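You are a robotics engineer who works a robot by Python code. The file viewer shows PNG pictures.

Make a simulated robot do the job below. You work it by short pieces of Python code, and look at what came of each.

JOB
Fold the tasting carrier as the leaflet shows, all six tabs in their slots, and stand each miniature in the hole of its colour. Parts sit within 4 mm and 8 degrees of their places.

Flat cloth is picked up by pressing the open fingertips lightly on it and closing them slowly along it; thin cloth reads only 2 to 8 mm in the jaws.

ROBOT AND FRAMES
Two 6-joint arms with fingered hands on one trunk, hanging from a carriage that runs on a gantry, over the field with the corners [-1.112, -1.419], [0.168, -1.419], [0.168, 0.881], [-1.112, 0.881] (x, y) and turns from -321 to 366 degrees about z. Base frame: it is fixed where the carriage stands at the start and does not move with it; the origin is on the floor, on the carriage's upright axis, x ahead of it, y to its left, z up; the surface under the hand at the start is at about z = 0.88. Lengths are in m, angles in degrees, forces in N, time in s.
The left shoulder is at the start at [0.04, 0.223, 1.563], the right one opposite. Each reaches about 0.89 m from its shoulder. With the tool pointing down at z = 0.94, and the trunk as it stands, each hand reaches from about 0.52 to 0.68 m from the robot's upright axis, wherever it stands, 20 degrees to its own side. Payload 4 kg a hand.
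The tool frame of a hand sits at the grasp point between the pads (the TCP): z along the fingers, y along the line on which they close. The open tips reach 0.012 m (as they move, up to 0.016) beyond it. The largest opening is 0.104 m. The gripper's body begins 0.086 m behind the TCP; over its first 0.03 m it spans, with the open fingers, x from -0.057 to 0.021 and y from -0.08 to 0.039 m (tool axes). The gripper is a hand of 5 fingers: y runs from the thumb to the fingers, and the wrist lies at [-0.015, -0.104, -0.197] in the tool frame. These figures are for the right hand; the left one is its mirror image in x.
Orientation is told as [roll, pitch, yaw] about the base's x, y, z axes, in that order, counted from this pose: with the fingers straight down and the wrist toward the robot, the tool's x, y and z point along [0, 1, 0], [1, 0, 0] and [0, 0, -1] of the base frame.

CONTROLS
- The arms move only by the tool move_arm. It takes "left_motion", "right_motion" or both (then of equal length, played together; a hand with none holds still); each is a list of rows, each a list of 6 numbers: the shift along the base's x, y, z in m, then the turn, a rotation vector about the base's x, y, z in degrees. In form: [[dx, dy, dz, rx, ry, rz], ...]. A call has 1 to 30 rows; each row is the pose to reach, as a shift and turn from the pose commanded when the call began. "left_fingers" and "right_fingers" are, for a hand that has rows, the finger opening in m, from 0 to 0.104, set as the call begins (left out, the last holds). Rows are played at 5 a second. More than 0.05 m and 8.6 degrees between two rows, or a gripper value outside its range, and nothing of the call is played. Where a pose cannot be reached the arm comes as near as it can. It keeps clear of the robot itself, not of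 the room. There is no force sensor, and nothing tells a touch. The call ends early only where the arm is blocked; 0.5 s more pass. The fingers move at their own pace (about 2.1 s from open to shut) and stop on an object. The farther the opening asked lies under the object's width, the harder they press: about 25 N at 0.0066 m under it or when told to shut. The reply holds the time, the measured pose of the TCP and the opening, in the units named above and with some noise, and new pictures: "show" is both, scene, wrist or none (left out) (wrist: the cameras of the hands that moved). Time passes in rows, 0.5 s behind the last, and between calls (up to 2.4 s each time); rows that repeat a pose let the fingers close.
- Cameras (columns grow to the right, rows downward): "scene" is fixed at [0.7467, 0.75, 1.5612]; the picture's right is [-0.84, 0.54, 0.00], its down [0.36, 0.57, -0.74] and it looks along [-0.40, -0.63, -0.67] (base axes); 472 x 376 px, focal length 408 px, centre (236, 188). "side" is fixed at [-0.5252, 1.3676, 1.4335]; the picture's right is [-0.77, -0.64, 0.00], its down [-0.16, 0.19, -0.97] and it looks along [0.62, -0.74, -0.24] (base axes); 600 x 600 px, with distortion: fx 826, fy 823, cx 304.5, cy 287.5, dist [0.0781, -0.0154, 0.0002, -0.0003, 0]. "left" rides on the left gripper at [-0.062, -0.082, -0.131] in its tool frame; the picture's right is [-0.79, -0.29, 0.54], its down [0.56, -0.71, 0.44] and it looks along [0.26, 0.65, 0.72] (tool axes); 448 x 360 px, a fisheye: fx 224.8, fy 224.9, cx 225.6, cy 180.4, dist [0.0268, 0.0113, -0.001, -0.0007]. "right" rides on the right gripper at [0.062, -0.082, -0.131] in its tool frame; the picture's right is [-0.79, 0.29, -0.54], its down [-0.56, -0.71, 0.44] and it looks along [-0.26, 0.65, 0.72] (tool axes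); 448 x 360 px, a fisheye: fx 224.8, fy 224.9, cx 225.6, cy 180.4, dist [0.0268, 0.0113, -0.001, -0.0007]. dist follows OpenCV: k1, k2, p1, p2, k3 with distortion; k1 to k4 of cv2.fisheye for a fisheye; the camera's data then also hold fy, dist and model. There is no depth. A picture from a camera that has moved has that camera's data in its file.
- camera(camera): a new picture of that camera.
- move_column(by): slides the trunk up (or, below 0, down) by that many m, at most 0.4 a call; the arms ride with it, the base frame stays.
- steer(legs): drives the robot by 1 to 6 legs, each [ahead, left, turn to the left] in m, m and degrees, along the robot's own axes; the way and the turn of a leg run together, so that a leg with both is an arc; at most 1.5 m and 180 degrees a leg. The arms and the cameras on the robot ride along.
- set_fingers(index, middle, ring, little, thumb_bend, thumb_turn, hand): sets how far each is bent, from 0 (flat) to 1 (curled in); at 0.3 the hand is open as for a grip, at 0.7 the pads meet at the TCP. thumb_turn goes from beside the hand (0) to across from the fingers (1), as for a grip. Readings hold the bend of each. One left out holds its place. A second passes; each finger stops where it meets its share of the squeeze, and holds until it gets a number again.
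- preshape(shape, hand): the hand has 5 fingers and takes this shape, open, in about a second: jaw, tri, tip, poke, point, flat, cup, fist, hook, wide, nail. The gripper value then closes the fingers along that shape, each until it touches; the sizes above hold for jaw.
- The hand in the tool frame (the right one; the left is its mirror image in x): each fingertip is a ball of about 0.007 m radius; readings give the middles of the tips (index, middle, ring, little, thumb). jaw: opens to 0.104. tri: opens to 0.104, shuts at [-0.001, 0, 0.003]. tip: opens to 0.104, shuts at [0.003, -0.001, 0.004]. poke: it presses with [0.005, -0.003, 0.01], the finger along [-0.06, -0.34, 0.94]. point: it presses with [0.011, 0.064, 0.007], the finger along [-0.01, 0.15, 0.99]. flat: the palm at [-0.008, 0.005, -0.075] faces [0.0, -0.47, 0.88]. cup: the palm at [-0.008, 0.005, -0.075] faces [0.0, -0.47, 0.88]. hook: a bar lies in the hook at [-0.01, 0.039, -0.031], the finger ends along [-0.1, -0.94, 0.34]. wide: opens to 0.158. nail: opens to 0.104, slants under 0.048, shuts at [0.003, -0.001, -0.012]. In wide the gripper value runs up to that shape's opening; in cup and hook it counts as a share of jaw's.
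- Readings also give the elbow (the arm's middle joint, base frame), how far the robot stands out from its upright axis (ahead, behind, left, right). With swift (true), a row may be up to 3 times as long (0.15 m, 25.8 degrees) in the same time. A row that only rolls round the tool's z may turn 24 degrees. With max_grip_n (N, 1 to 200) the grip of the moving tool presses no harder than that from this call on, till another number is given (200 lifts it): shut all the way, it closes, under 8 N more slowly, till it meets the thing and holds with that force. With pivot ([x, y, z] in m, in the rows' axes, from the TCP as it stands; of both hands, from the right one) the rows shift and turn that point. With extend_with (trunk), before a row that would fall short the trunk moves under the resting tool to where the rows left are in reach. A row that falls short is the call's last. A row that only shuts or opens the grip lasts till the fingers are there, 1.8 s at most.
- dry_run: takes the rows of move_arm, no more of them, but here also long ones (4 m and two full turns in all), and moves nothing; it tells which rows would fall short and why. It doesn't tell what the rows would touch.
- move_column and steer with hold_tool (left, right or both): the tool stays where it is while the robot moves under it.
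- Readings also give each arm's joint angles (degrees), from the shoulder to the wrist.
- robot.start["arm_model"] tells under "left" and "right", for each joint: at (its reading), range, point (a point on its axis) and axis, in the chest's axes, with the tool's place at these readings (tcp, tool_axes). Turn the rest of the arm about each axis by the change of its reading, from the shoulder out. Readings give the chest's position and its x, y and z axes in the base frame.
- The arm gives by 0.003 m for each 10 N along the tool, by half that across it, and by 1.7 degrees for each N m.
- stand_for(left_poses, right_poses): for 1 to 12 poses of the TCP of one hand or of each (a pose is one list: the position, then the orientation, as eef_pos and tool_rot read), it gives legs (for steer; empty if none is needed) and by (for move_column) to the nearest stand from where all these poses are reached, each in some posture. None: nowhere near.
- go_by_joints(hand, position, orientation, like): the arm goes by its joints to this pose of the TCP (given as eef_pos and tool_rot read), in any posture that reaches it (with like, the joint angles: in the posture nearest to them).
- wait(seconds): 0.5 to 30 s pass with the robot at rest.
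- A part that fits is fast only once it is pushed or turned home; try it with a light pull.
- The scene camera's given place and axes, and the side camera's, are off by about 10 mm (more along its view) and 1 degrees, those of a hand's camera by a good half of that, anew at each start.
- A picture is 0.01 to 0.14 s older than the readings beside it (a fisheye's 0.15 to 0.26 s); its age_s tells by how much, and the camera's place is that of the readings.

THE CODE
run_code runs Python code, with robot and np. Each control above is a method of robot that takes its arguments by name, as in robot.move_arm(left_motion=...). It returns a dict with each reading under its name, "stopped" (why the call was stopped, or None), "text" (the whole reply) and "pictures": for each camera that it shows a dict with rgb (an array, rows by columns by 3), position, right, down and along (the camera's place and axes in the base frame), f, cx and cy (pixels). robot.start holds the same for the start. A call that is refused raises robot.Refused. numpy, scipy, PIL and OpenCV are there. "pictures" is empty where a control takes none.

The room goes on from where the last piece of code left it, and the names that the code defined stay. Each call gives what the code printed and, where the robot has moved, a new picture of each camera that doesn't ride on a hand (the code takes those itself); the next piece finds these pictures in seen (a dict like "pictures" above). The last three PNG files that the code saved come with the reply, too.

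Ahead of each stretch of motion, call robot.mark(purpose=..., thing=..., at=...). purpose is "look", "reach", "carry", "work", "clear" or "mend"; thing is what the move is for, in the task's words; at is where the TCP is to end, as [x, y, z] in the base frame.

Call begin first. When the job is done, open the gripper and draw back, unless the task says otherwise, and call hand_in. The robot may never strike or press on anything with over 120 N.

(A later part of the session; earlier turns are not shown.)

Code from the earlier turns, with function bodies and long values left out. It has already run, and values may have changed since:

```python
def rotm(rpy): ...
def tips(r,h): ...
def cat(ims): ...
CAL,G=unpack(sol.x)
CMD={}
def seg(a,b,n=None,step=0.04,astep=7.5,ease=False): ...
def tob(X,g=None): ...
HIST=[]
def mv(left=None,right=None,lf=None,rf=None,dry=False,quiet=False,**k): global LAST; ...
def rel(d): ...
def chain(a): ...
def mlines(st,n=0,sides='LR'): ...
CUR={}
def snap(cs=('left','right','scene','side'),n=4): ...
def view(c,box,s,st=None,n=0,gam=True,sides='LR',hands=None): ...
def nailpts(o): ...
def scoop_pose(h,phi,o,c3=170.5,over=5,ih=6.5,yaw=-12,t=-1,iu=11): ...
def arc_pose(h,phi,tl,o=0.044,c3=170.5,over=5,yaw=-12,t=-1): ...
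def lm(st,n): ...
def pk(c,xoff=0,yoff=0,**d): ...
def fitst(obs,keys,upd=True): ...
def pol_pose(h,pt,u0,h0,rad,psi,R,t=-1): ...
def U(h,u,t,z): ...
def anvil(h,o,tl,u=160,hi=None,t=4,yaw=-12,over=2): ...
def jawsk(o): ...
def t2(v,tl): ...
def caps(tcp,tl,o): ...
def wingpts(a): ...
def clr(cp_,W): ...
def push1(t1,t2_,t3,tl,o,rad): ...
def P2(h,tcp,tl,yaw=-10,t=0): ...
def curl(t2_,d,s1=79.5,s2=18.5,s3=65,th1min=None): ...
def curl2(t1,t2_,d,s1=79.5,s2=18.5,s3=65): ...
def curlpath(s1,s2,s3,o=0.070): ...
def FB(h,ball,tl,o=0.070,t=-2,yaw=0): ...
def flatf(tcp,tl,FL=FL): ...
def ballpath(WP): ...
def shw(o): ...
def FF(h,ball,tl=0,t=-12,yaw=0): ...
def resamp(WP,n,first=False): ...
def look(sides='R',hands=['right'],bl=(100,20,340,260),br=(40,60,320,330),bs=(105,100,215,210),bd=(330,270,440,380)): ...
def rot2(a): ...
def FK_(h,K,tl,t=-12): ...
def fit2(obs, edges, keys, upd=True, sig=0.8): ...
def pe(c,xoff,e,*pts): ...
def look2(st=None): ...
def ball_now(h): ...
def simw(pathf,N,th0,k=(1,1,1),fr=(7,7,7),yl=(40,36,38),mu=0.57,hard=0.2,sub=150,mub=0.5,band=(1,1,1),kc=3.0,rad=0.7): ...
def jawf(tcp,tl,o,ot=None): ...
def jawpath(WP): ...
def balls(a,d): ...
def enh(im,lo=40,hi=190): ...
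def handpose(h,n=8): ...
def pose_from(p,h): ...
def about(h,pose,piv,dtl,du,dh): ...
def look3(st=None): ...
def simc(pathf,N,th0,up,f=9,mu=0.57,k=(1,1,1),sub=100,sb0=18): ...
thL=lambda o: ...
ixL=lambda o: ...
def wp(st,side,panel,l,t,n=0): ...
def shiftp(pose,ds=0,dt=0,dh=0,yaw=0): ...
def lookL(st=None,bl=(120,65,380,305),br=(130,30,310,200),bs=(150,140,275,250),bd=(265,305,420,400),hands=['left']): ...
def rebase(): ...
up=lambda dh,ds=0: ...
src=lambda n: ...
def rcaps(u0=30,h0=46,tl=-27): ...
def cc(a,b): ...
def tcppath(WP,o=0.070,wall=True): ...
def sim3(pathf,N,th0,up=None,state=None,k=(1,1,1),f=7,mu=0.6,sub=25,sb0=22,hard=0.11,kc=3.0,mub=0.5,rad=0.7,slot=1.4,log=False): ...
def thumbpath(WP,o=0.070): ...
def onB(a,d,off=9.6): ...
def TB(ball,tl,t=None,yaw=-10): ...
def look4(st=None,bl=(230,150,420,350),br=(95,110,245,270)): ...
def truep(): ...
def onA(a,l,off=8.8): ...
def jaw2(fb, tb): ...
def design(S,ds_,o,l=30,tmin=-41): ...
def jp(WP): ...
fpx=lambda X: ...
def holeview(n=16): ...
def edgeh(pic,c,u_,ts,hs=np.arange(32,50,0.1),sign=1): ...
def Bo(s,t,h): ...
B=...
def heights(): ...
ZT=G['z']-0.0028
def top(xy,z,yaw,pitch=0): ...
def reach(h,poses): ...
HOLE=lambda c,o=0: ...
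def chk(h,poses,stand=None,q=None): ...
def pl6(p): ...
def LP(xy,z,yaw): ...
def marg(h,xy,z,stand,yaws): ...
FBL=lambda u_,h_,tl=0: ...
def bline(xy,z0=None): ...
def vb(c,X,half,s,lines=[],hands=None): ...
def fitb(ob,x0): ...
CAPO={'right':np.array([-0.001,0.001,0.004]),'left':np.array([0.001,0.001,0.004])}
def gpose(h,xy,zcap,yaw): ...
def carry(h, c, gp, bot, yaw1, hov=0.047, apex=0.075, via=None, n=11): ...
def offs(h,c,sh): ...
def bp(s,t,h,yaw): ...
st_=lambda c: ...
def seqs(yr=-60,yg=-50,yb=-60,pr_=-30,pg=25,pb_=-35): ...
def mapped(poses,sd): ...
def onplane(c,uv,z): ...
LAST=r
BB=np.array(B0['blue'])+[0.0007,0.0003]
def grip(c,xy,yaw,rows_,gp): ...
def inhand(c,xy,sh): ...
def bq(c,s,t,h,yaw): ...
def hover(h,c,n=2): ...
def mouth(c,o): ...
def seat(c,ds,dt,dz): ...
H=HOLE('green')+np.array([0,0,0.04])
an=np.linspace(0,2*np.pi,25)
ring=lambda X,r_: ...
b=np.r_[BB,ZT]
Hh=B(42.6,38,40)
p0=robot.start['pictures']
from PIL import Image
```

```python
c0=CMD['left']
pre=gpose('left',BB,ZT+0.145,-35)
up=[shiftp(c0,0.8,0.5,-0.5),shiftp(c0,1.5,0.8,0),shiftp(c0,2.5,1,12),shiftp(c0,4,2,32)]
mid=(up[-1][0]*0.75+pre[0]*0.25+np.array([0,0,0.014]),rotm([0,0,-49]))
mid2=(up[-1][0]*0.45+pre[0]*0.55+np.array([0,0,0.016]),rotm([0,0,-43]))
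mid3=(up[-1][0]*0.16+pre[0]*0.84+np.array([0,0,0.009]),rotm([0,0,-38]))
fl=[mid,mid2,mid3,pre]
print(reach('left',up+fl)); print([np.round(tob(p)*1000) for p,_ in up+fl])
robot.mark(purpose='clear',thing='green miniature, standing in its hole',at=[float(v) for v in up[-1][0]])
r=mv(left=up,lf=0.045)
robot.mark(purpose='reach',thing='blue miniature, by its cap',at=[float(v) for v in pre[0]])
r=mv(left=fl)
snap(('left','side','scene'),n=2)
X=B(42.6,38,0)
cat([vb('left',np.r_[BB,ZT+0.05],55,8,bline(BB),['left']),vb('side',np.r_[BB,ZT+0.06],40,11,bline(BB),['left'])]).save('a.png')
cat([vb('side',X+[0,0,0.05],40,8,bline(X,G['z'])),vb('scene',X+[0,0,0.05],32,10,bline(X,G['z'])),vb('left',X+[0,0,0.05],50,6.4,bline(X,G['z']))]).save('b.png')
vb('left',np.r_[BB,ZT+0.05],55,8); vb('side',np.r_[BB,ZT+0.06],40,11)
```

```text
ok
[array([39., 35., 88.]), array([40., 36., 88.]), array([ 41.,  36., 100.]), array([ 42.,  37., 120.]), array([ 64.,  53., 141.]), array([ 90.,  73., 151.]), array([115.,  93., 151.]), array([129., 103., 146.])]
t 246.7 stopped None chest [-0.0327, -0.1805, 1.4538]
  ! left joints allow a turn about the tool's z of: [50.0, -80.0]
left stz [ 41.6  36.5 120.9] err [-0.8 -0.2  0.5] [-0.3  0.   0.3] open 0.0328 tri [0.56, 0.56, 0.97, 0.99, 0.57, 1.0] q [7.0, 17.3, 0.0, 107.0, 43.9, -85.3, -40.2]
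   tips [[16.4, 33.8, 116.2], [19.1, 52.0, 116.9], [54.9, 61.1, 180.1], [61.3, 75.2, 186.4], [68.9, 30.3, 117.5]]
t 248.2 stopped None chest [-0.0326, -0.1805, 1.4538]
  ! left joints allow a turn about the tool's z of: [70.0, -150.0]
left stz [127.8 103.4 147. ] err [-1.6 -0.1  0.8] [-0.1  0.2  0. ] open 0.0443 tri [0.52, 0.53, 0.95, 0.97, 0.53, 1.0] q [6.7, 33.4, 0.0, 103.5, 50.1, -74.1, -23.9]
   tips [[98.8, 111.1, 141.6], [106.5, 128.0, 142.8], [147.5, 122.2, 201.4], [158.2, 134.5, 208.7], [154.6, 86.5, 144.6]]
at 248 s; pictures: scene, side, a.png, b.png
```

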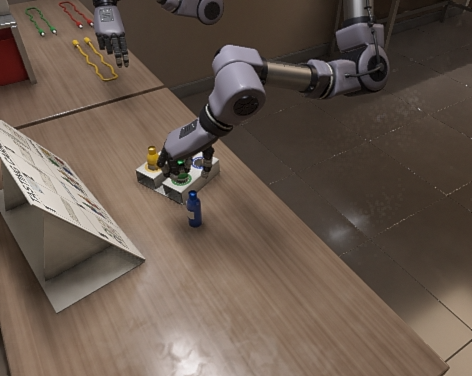

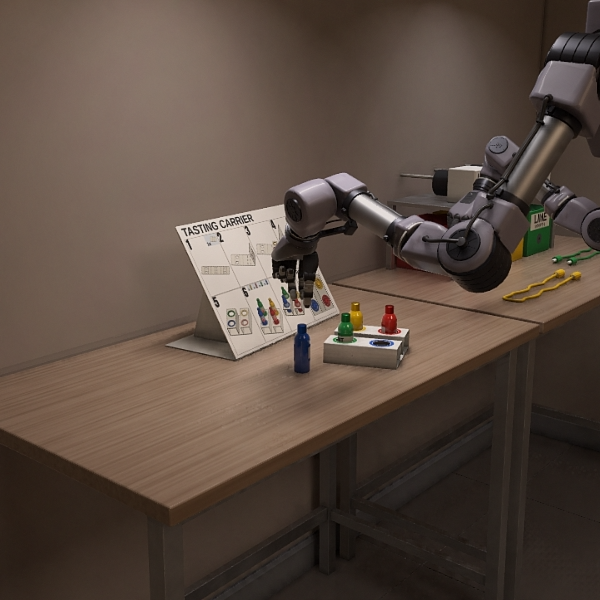

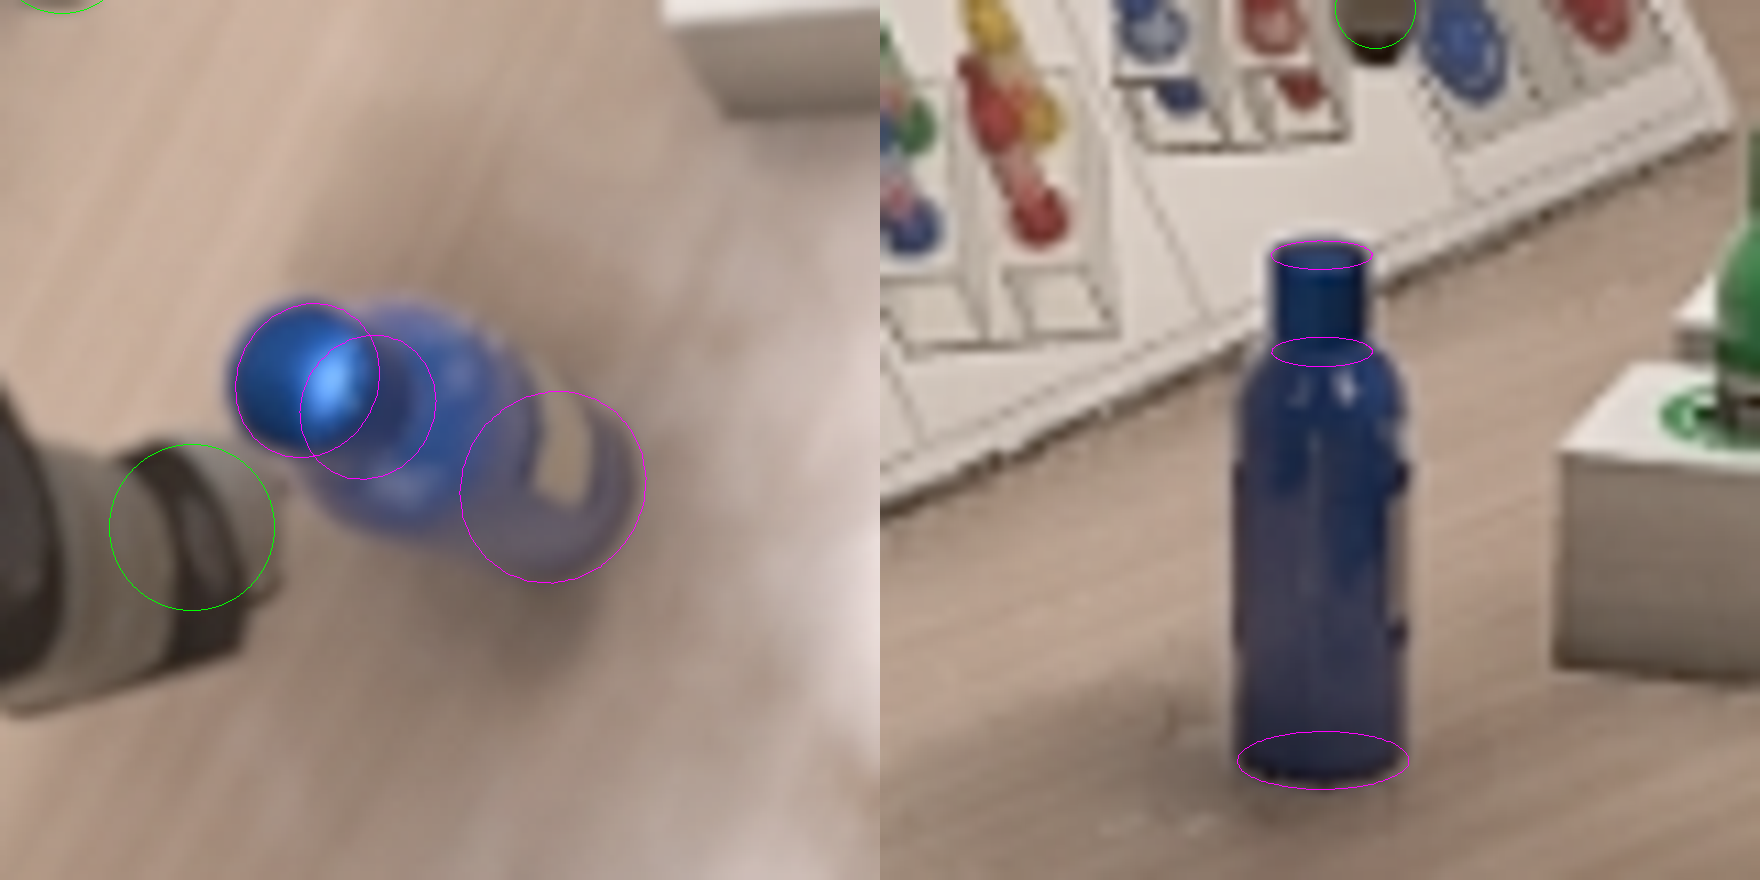

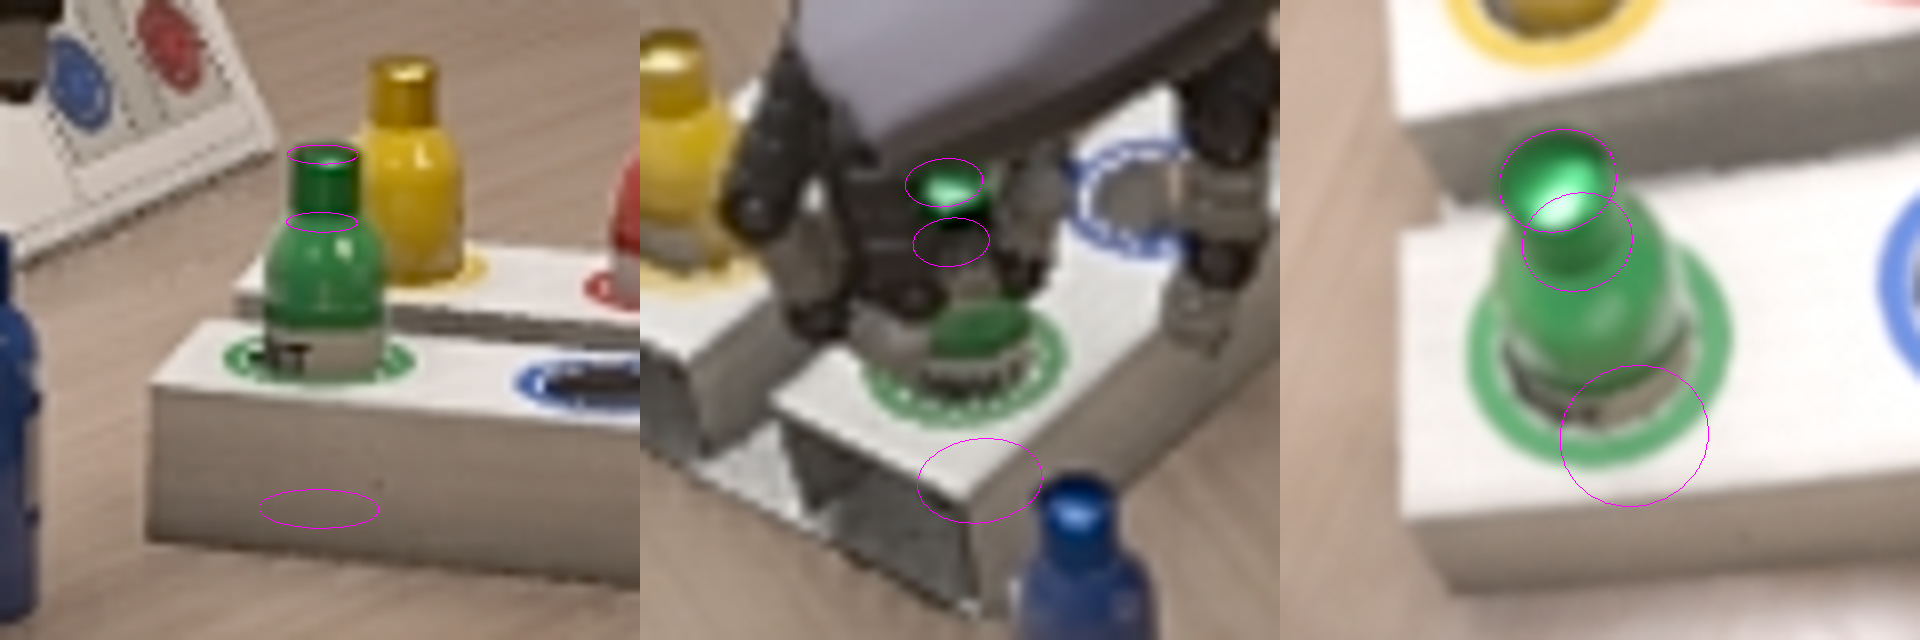

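```python
BB2=fitb([('left',0,0.095,(301,378)),('left',0,0.0,(545,485)),('side',880,0.095,(1320,254))],BB)
gp=gpose('left',BB2,ZT+0.085,-35)
c0=CMD['left']
rw=seg(c0,gp,n=4,ease=True)
print(reach('left',rw))
grip('blue',BB2,-35,rw,gp)
```

```text
[0.482  0.1754] [0.8 0.1] [-0.1 -0.   0.3 -0.  -0.2  0. ]
ok
t 249.6 stopped None chest [-0.0326, -0.1804, 1.4538]
  ! left joints allow a turn about the tool's z of: [90.0, -180.0]
left stz [129.1 104.6  85.9] err [-0.   0.4 -0.3] [-0.   0.1  0. ] open 0.0364 tri [0.56, 0.56, 0.95, 0.97, 0.56, 1.0] q [6.2, 28.4, 0.0, 95.0, 47.5, -68.6, -31.5]
   tips [[103.6, 110.8, 81.7], [113.8, 126.1, 81.5], [148.7, 123.3, 140.4], [159.5, 135.7, 147.7], [151.2, 90.5, 83.5]]
err [ 0.4  0.1 -0.3]
t 251.1 stopped None chest [-0.0326, -0.1805, 1.4538]
  ! left joints allow a turn about the tool's z of: [90.0, -180.0]
left stz [129.2 104.6  86.1] err [ 0.1  0.3 -0.1] [-0.   0.1  0. ] open 0.0121 tri [0.68, 0.66, 0.95, 0.97, 0.63, 1.0] q [6.2, 28.4, 0.0, 95.0, 47.5, -68.6, -31.5]
   tips [[119.0, 104.1, 82.4], [123.2, 119.8, 83.3], [148.9, 123.3, 140.6], [159.6, 135.6, 147.9], [144.8, 95.3, 82.9]]
[[-0.0057, 0.0085, 0.0037], [0.0099, 0.013, 0.0028], [0.0261, -0.0072, -0.0545], [0.0422, -0.01, -0.0618], [0.0002, -0.0181, 0.0033]]
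at 251 s; pictures: scene, side, a.png
```

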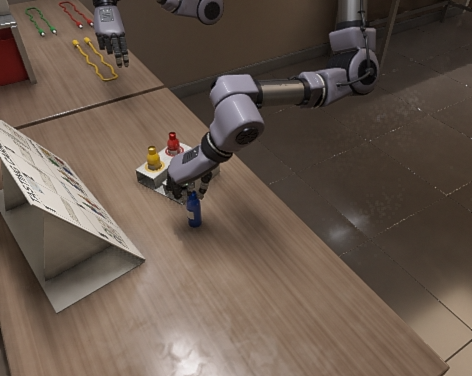

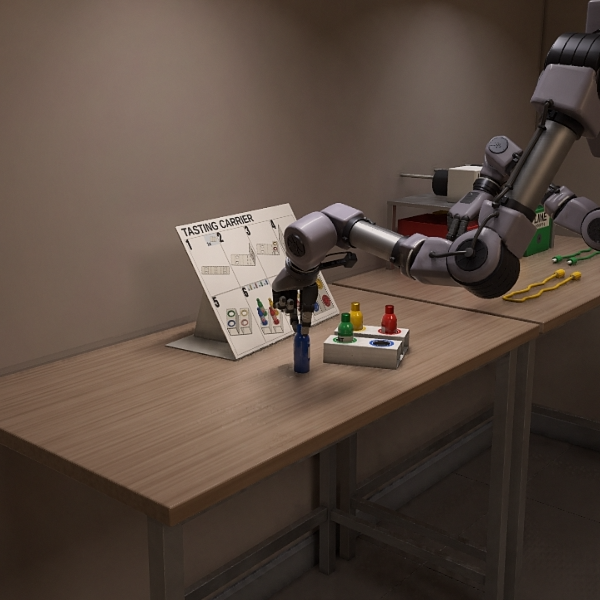

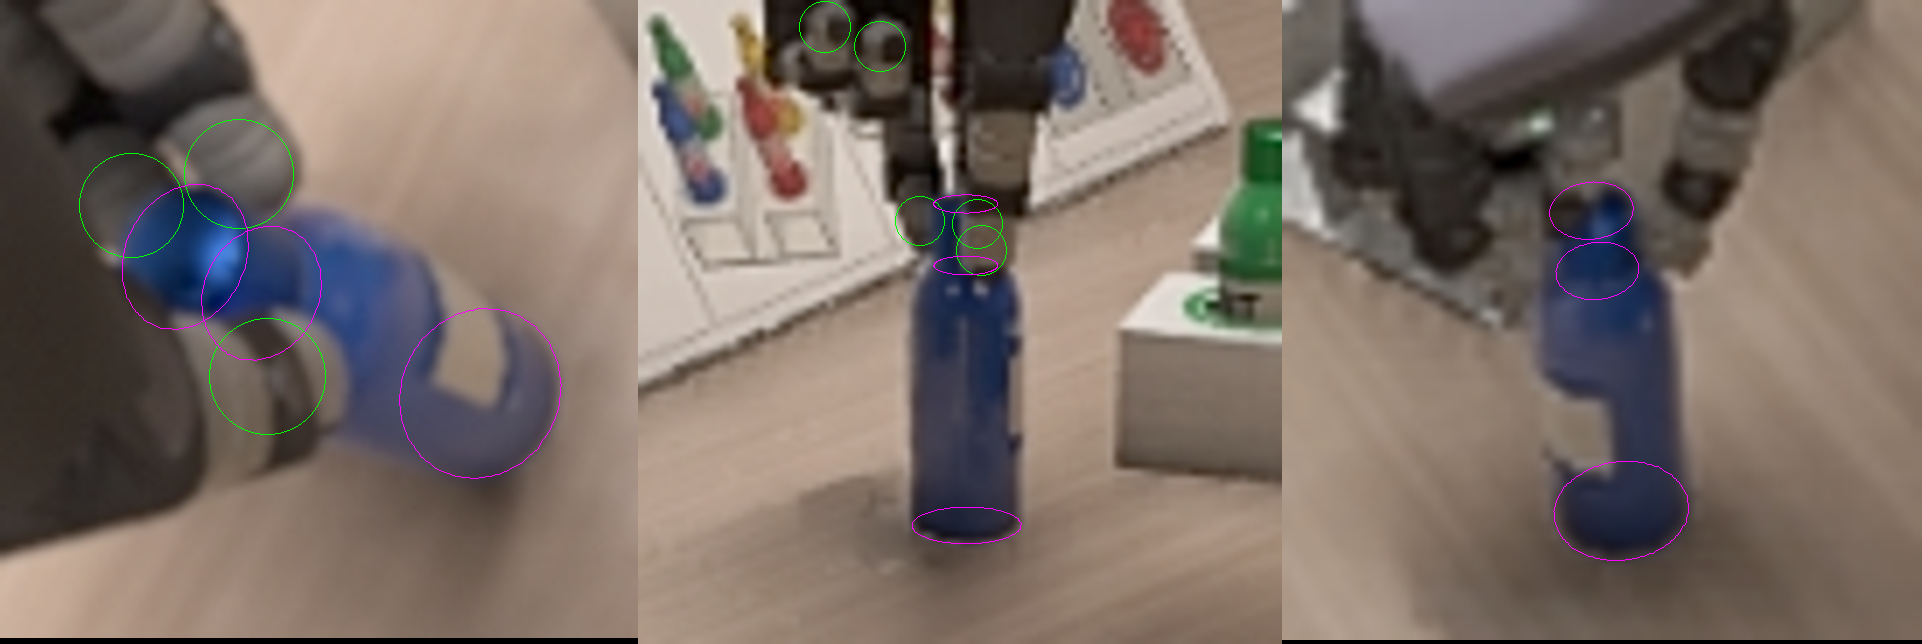

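```python
inhand('blue',BB2,{'left':(5.8,0,0,1),'side':(7,-1,0,1.5),'scene':(10,-2,-1,2)})
REFB={k:dict(CUR[k]) for k in ('left',)}; REFB_R=LAST
b0=tob(np.r_[BB2,ZT])*1000; print(b0)
way=[(b0[0],b0[1],b0[2]+8,-35),(b0[0],b0[1]-3,b0[2]+26,-36),(131,82,46,-39),(126,48,56,-44),(115,12,59,-50),(94,-18,59,-56),(68,-34,57,-59),(50,-38,52,-60),(42.6,-38,47,-60),(42.2,-38,45,-60)]
pl=[bq('blue',*w) for w in way]
print(reach('left',pl+[bq('blue',42.2,-38,20,-60),bq('blue',42.2,-38,0,-60)]))
```

```text
shift [ 0.1 -0.  -0. ] res [-0.3 -0.3  0.5 -0.   0.8  0.6] in hand [ 1.1 -3.1 88.9]
[132.48768617 103.60298399  -2.8       ]
ok
at 251 s; pictures: scene, side
```

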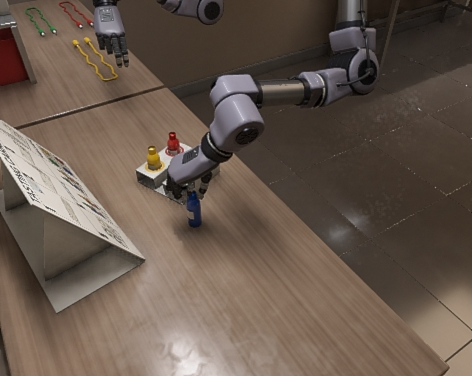

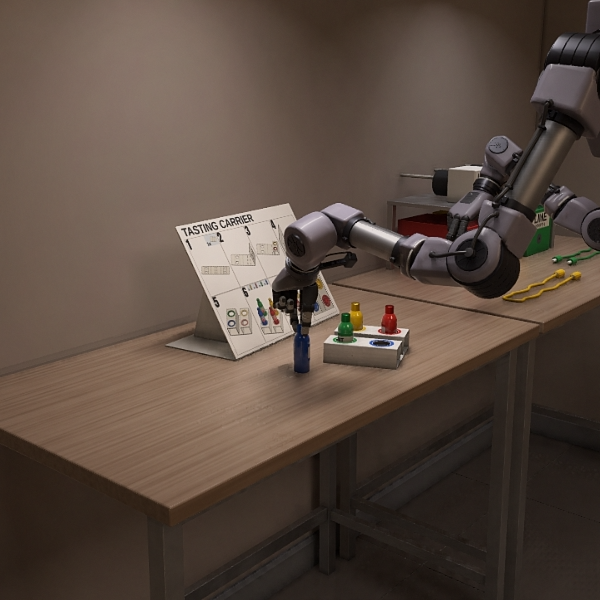

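```python
robot.mark(purpose='carry',thing='blue miniature to the blue hole',at=[float(v) for v in pl[-1][0]])
r=mv(left=pl); print(r['left_fingertips'])
hover('left','blue')
```

```text
t 253.4 stopped None chest [-0.0327, -0.1803, 1.4538]
  ! left joints allow a turn about the tool's z of: [40.0, -50.0]
left stz [ 39.2 -40.8 135.4] err [ 0.1 -2.1  1.5] [-0.2  0.1 -0. ] open 0.0094 tri [0.68, 0.67, 1.0, 1.0, 0.65, 1.0] q [-1.6, 15.0, 0.0, 120.7, 43.9, -91.4, -41.4]
   tips [[28.2, -46.1, 131.0], [28.9, -29.1, 132.1], [47.3, -14.1, 200.8], [51.6, 1.6, 205.1], [54.2, -42.6, 132.4]]
[[-0.0064, 0.0103, 0.0045], [0.0106, 0.0115, 0.0033], [0.0272, -0.0051, -0.0655], [0.0433, -0.0076, -0.0698], [-0.0001, -0.0151, 0.003]]
bottom - hole (s,t,h) [-2.9 -2.4  6.5]
at 253 s; pictures: scene, side, a.png, b.png
```

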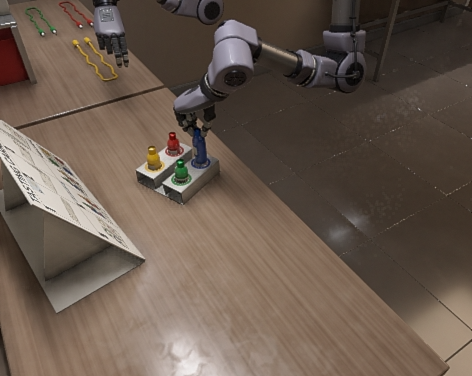

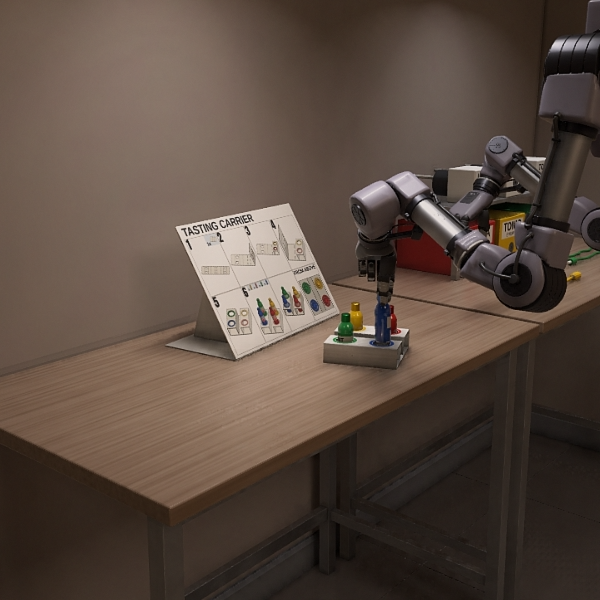

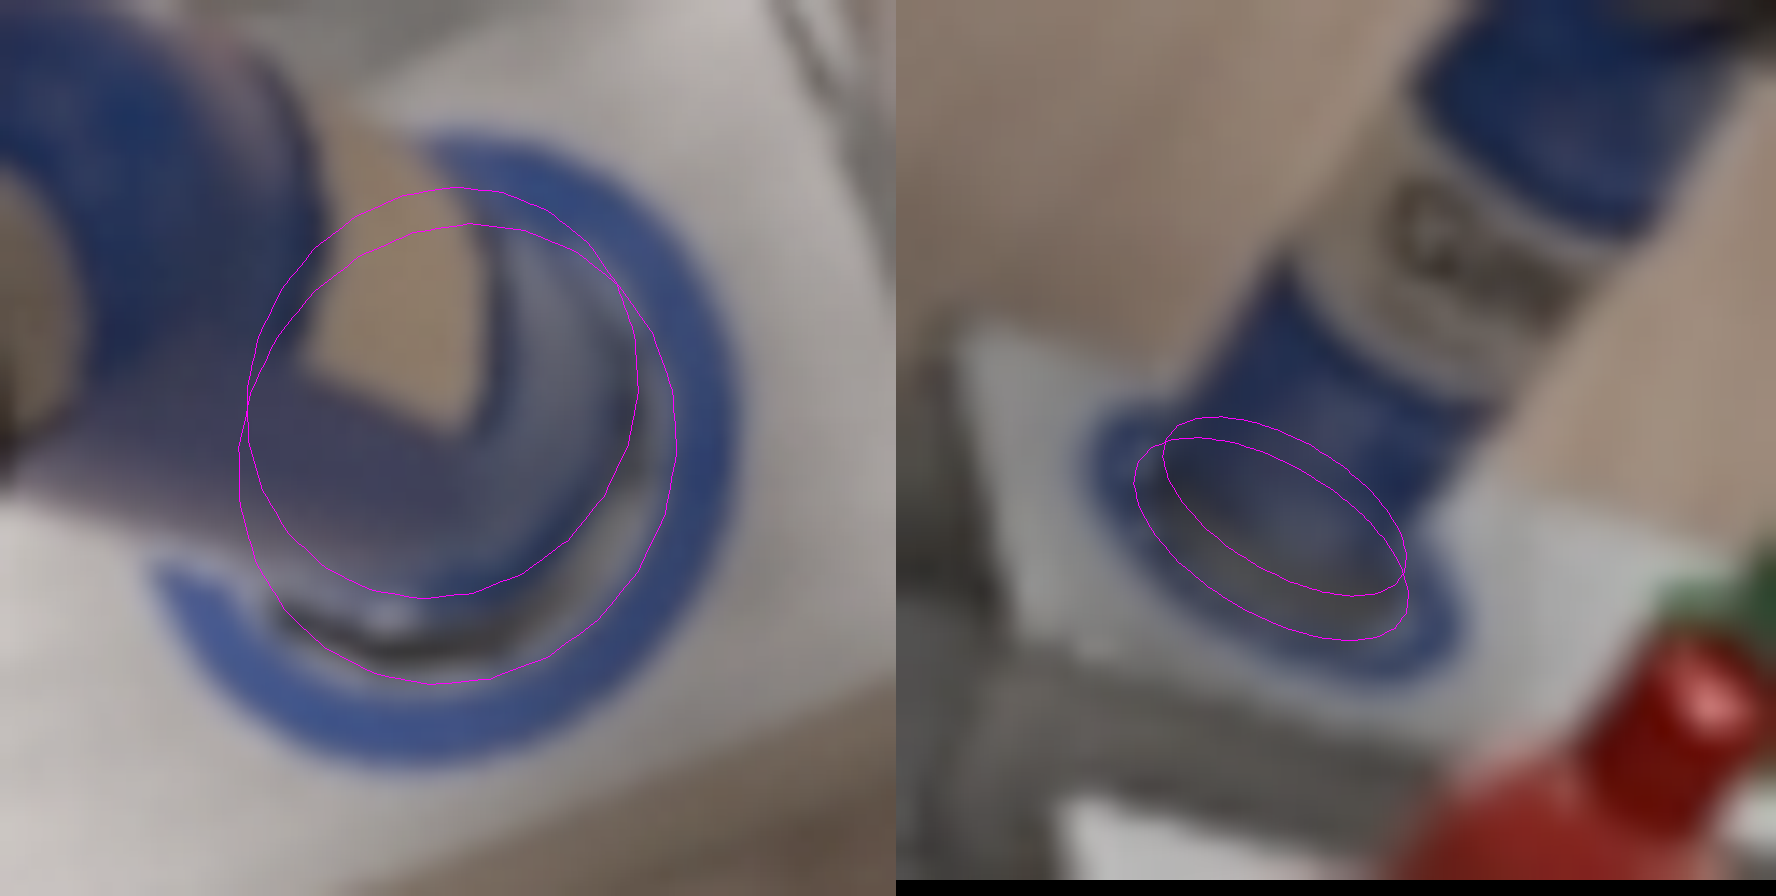

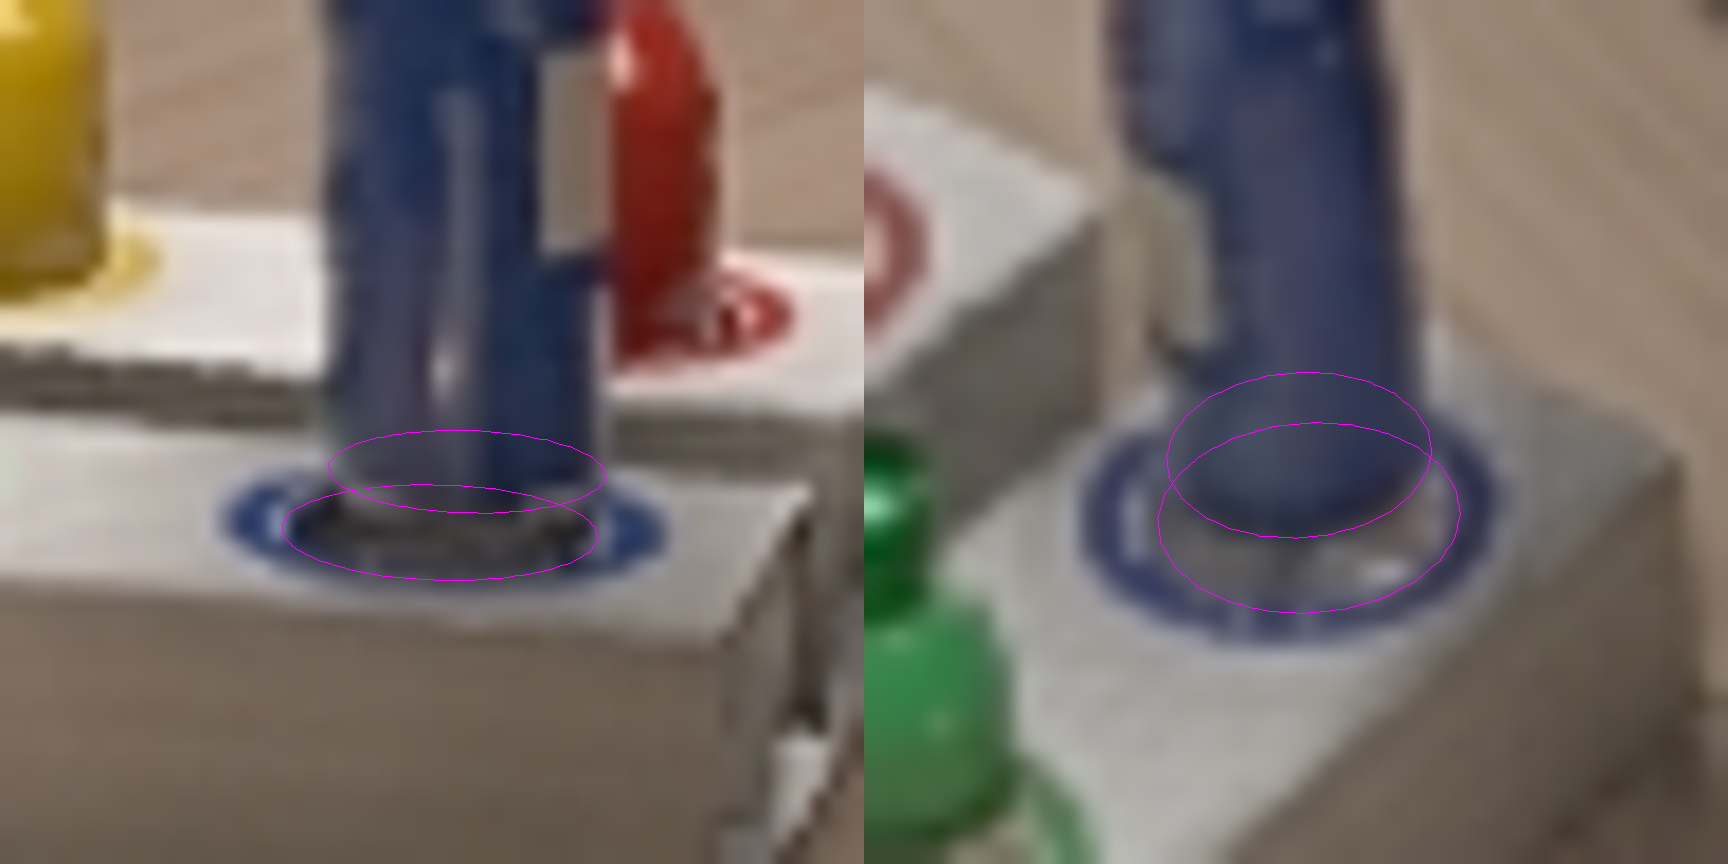

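```python
o=offs('left','blue',{'left':(14,3,28,1),'right':(20,1,-13,1.3),'side':(18,-6,3,1),'scene':(21.6,18,-3,1)})
```

```text
left px per mm (s,t,h) [[4.1, 12.2], [-12.0, 5.3], [-4.8, -2.3]]
right px per mm (s,t,h) [[-1.6, -5.3], [7.7, 2.3], [4.2, -6.5]]
side px per mm (s,t,h) [[-1.7, 2.6], [-8.8, -0.7], [0.2, -8.5]]
scene px per mm (s,t,h) [[6.8, 3.0], [-5.3, 4.4], [-0.5, -6.7]]
shift [2.3 0.1 0.8] res [ 1.8 -0.5 -0.5 -3.1  1.2 -3.4 -3.   5.6] => bottom - hole [-0.5 -2.3  7.2]
at 253 s; pictures: none, as the robot has not moved
```

```python
mouth('blue',np.array([-0.3,-1.9,7.0]))
```

```text
t 254.6 stopped None chest [-0.0327, -0.1805, 1.4538]
  ! left joints allow a turn about the tool's z of: [40.0, -60.0]
left stz [ 38.9 -36.5 121.4] err [-0.5  0.3 -0. ] [-0.2  0.1 -0. ] open 0.009 tri [0.69, 0.67, 1.0, 1.0, 0.65, 1.0] q [-1.9, 14.5, 0.0, 118.7, 43.5, -89.9, -43.1]
   tips [[29.3, -41.2, 117.3], [28.6, -24.7, 118.1], [45.9, -9.8, 185.8], [50.6, 5.4, 192.2], [53.9, -38.2, 118.4]]
bottom - hole (s,t,h) [-3.1  1.9 -7.5]
at 255 s; pictures: scene, side, a.png, b.png
```

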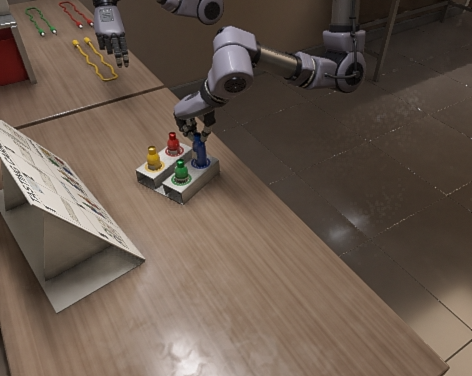

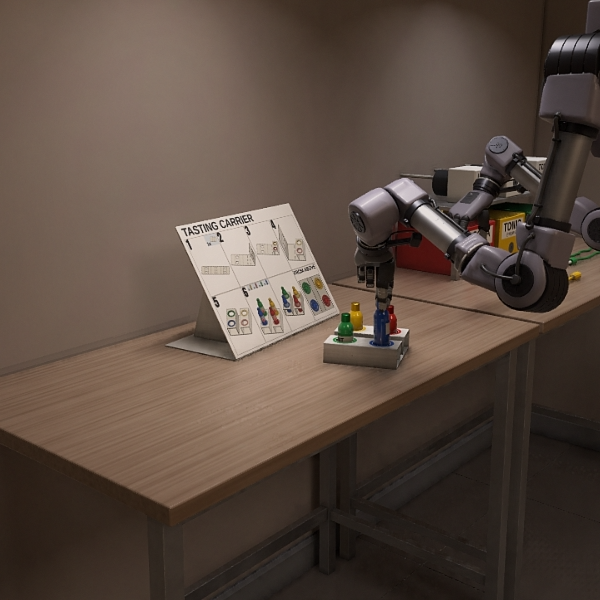

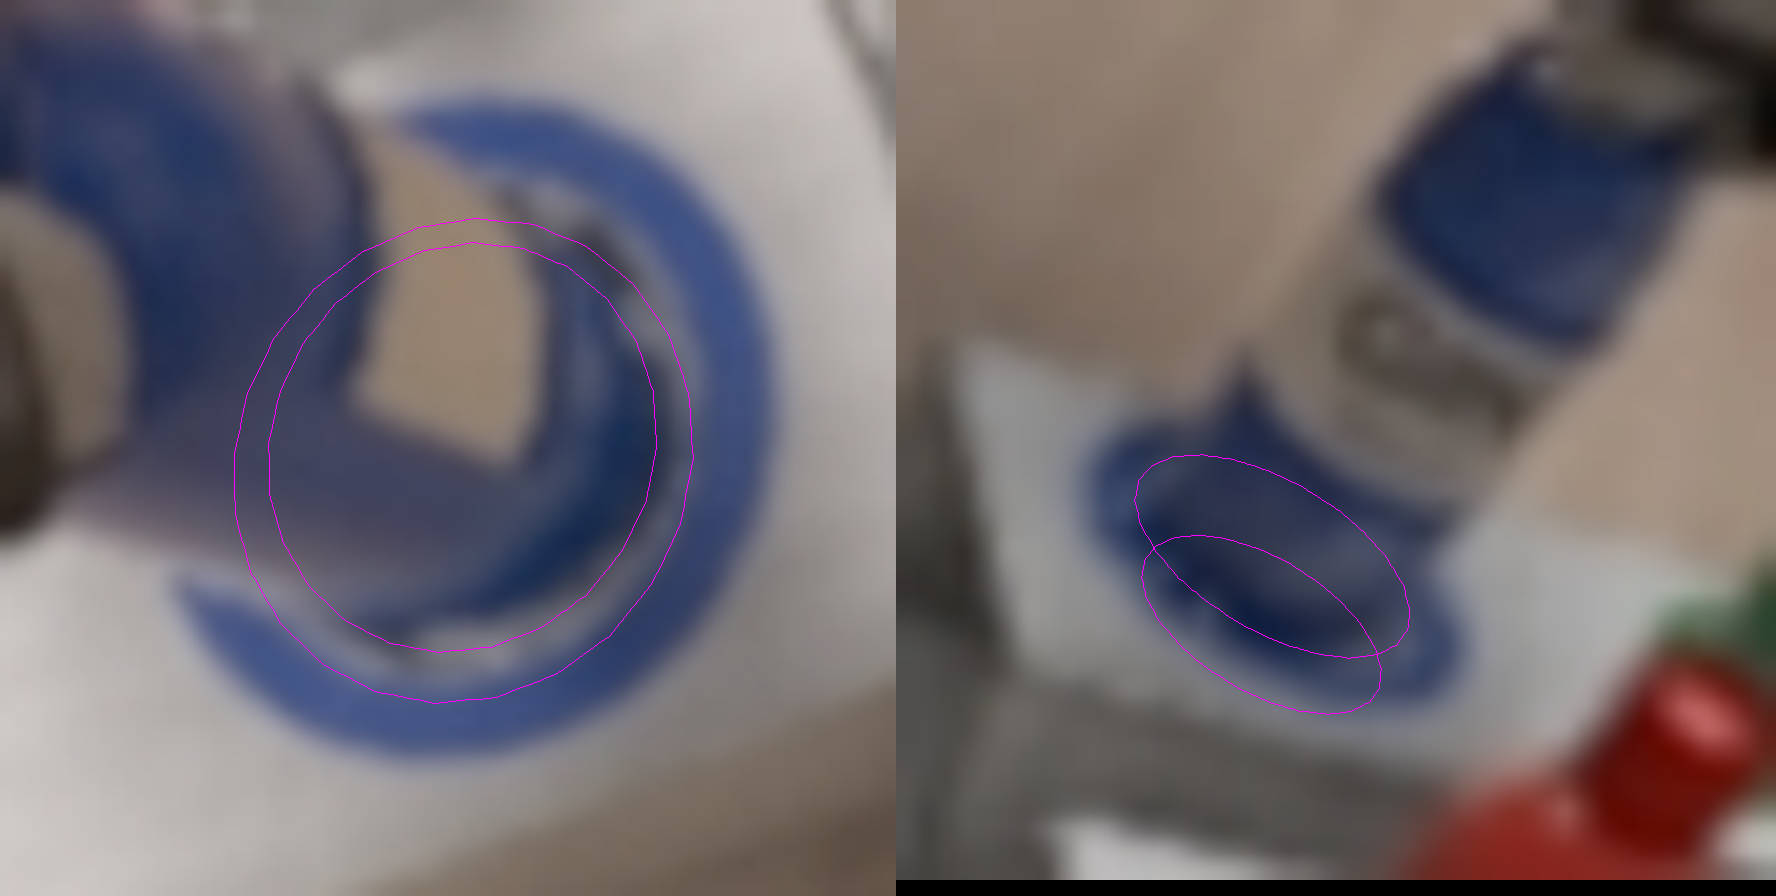

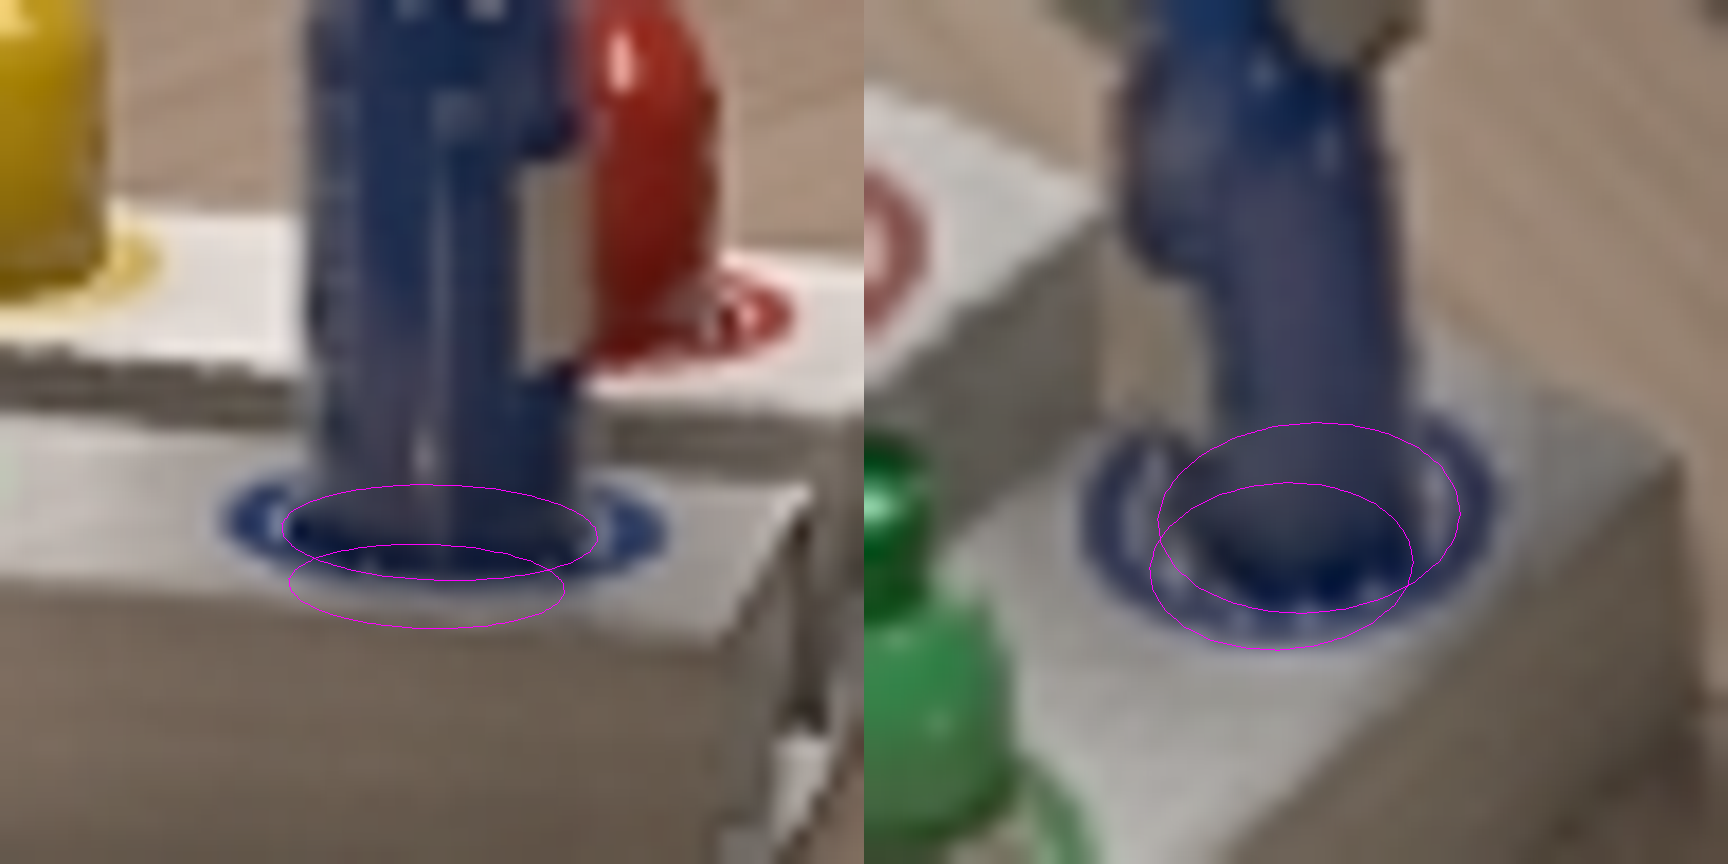

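```python
seat('blue',1.0,0.0,33.5)
```

```text
t 255.8 stopped None chest [-0.0326, -0.1803, 1.4539]
  ! left joints allow a turn about the tool's z of: [50.0, -60.0]
left stz [ 39.9 -36.7  90. ] err [-0.5  0.1  2.1] [-0.2 -0.  -0. ] open 0.009 tri [0.69, 0.67, 1.0, 1.0, 0.65, 1.0] q [-2.9, 13.2, 0.0, 114.0, 42.4, -85.8, -47.3]
   tips [[30.3, -41.4, 85.9], [29.6, -24.9, 86.8], [47.0, -10.1, 154.5], [51.7, 5.1, 160.8], [54.9, -38.4, 87.0]]
at 256 s; pictures: scene, side, a.png
```

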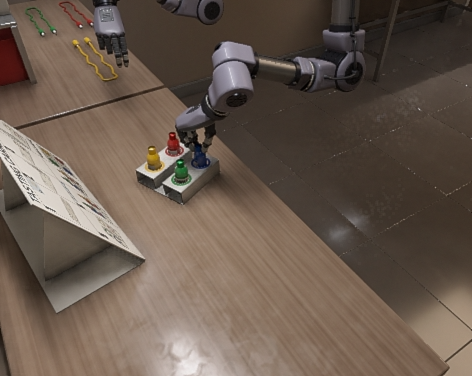

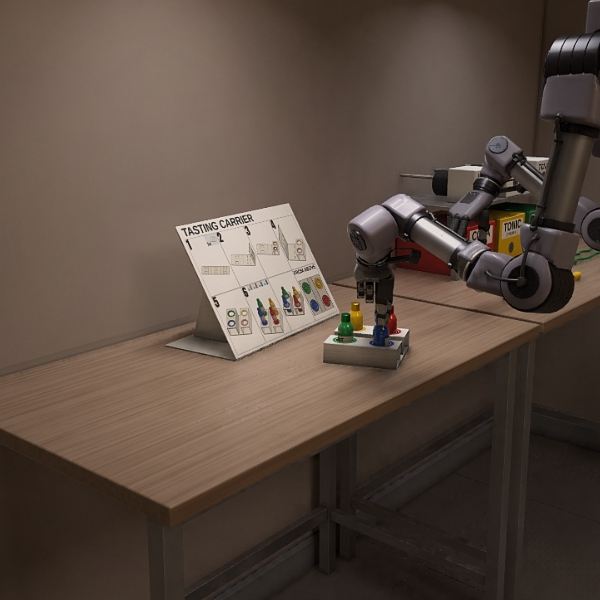

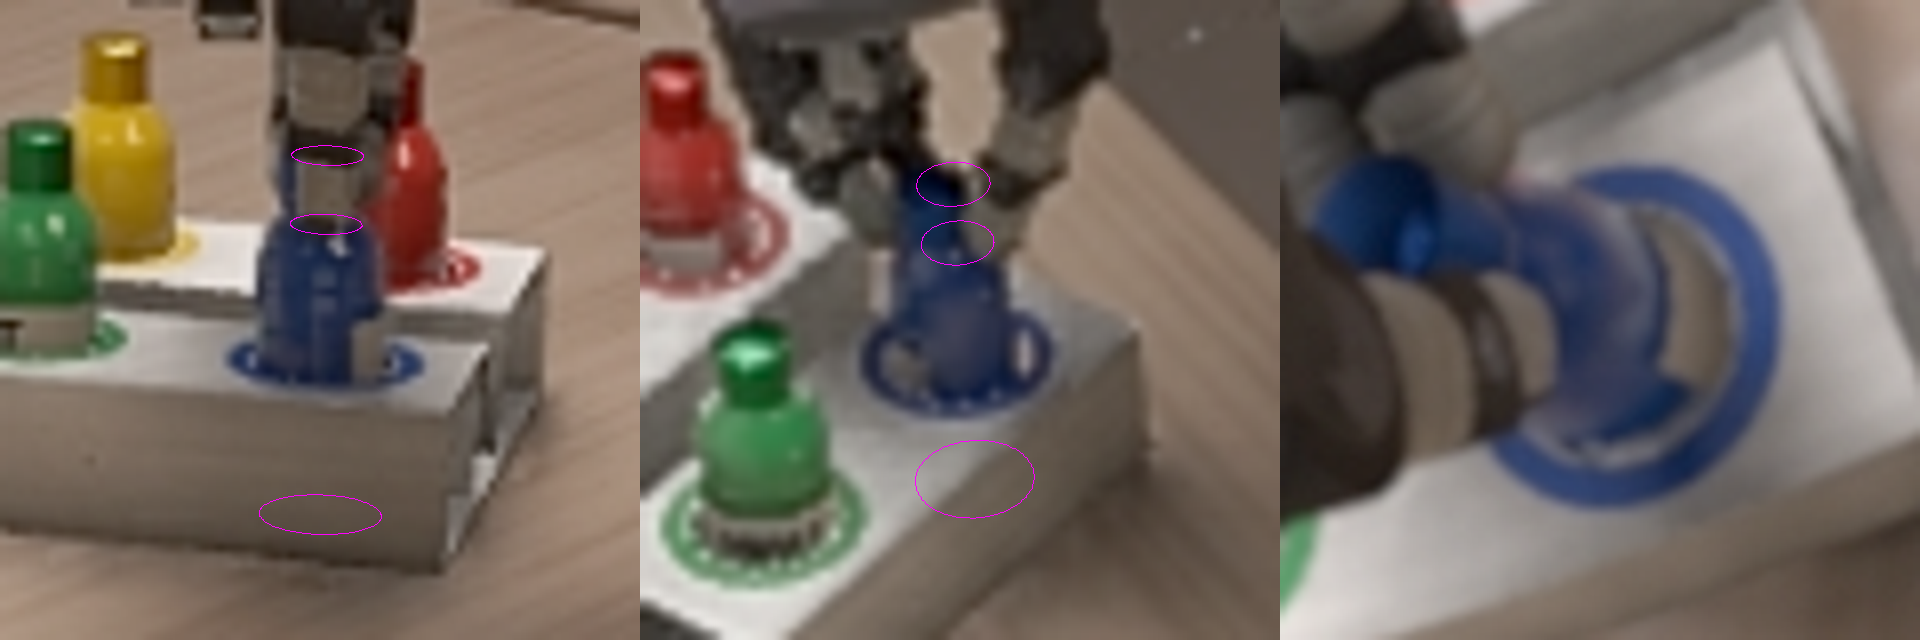

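```python
c0=CMD['left']
up=[shiftp(c0,0.3,0,0.3),shiftp(c0,0.8,0,1),shiftp(c0,1.5,0,13),shiftp(c0,3,0,34)]
P=lambda s,t,h,y:(B(s,t,h),rotm([0,0,y]))
back=[P(58,-34,150,-58),P(88,-26,170,-54),P(124,-15,182,-50),P(156,-5,188,-47),P(172,0,190,-45)]
ok=reach('left',up+back); print(ok)
if ok=='ok':
    robot.mark(purpose='clear',thing='blue miniature, standing in its hole',at=[float(v) for v in back[-1][0]])
    r=mv(left=up+back,lf=0.05)
    snap(n=3)
    L_=sum([bline(X,G['z']) for X in (B(42.6,38,0),B(42.6,-38,0),B(-45,38,0),B(-45,-38,0))],[])
    cat([vb('left',B(0,0,45),95,5),vb('right',B(0,0,45),60,7.9)]).save('a.png')
    cat([vb('side',B(0,0,45),55,8.6),vb('scene',B(0,0,45),50,9.5)]).save('b.png')
```

```text
ok
t 259.6 stopped None chest [-0.0326, -0.1805, 1.4538]
  ! left joints allow a turn about the tool's z of: [70.0, -130.0]
left stz [172.3  -2.  191.6] err [ 0.3 -2.   1.6] [ 0.1 -0.1 -0.1] open 0.0478 tri [0.51, 0.5, 0.95, 0.96, 0.52, 1.0] q [-27.5, 75.7, 0.0, 126.8, 67.3, -39.4, -8.3]
   tips [[140.1, 2.2, 187.3], [145.8, 19.1, 187.8], [188.1, 20.0, 248.0], [196.8, 33.7, 254.0], [203.2, -14.1, 188.1]]
at 260 s; pictures: scene, side, a.png, b.png
```

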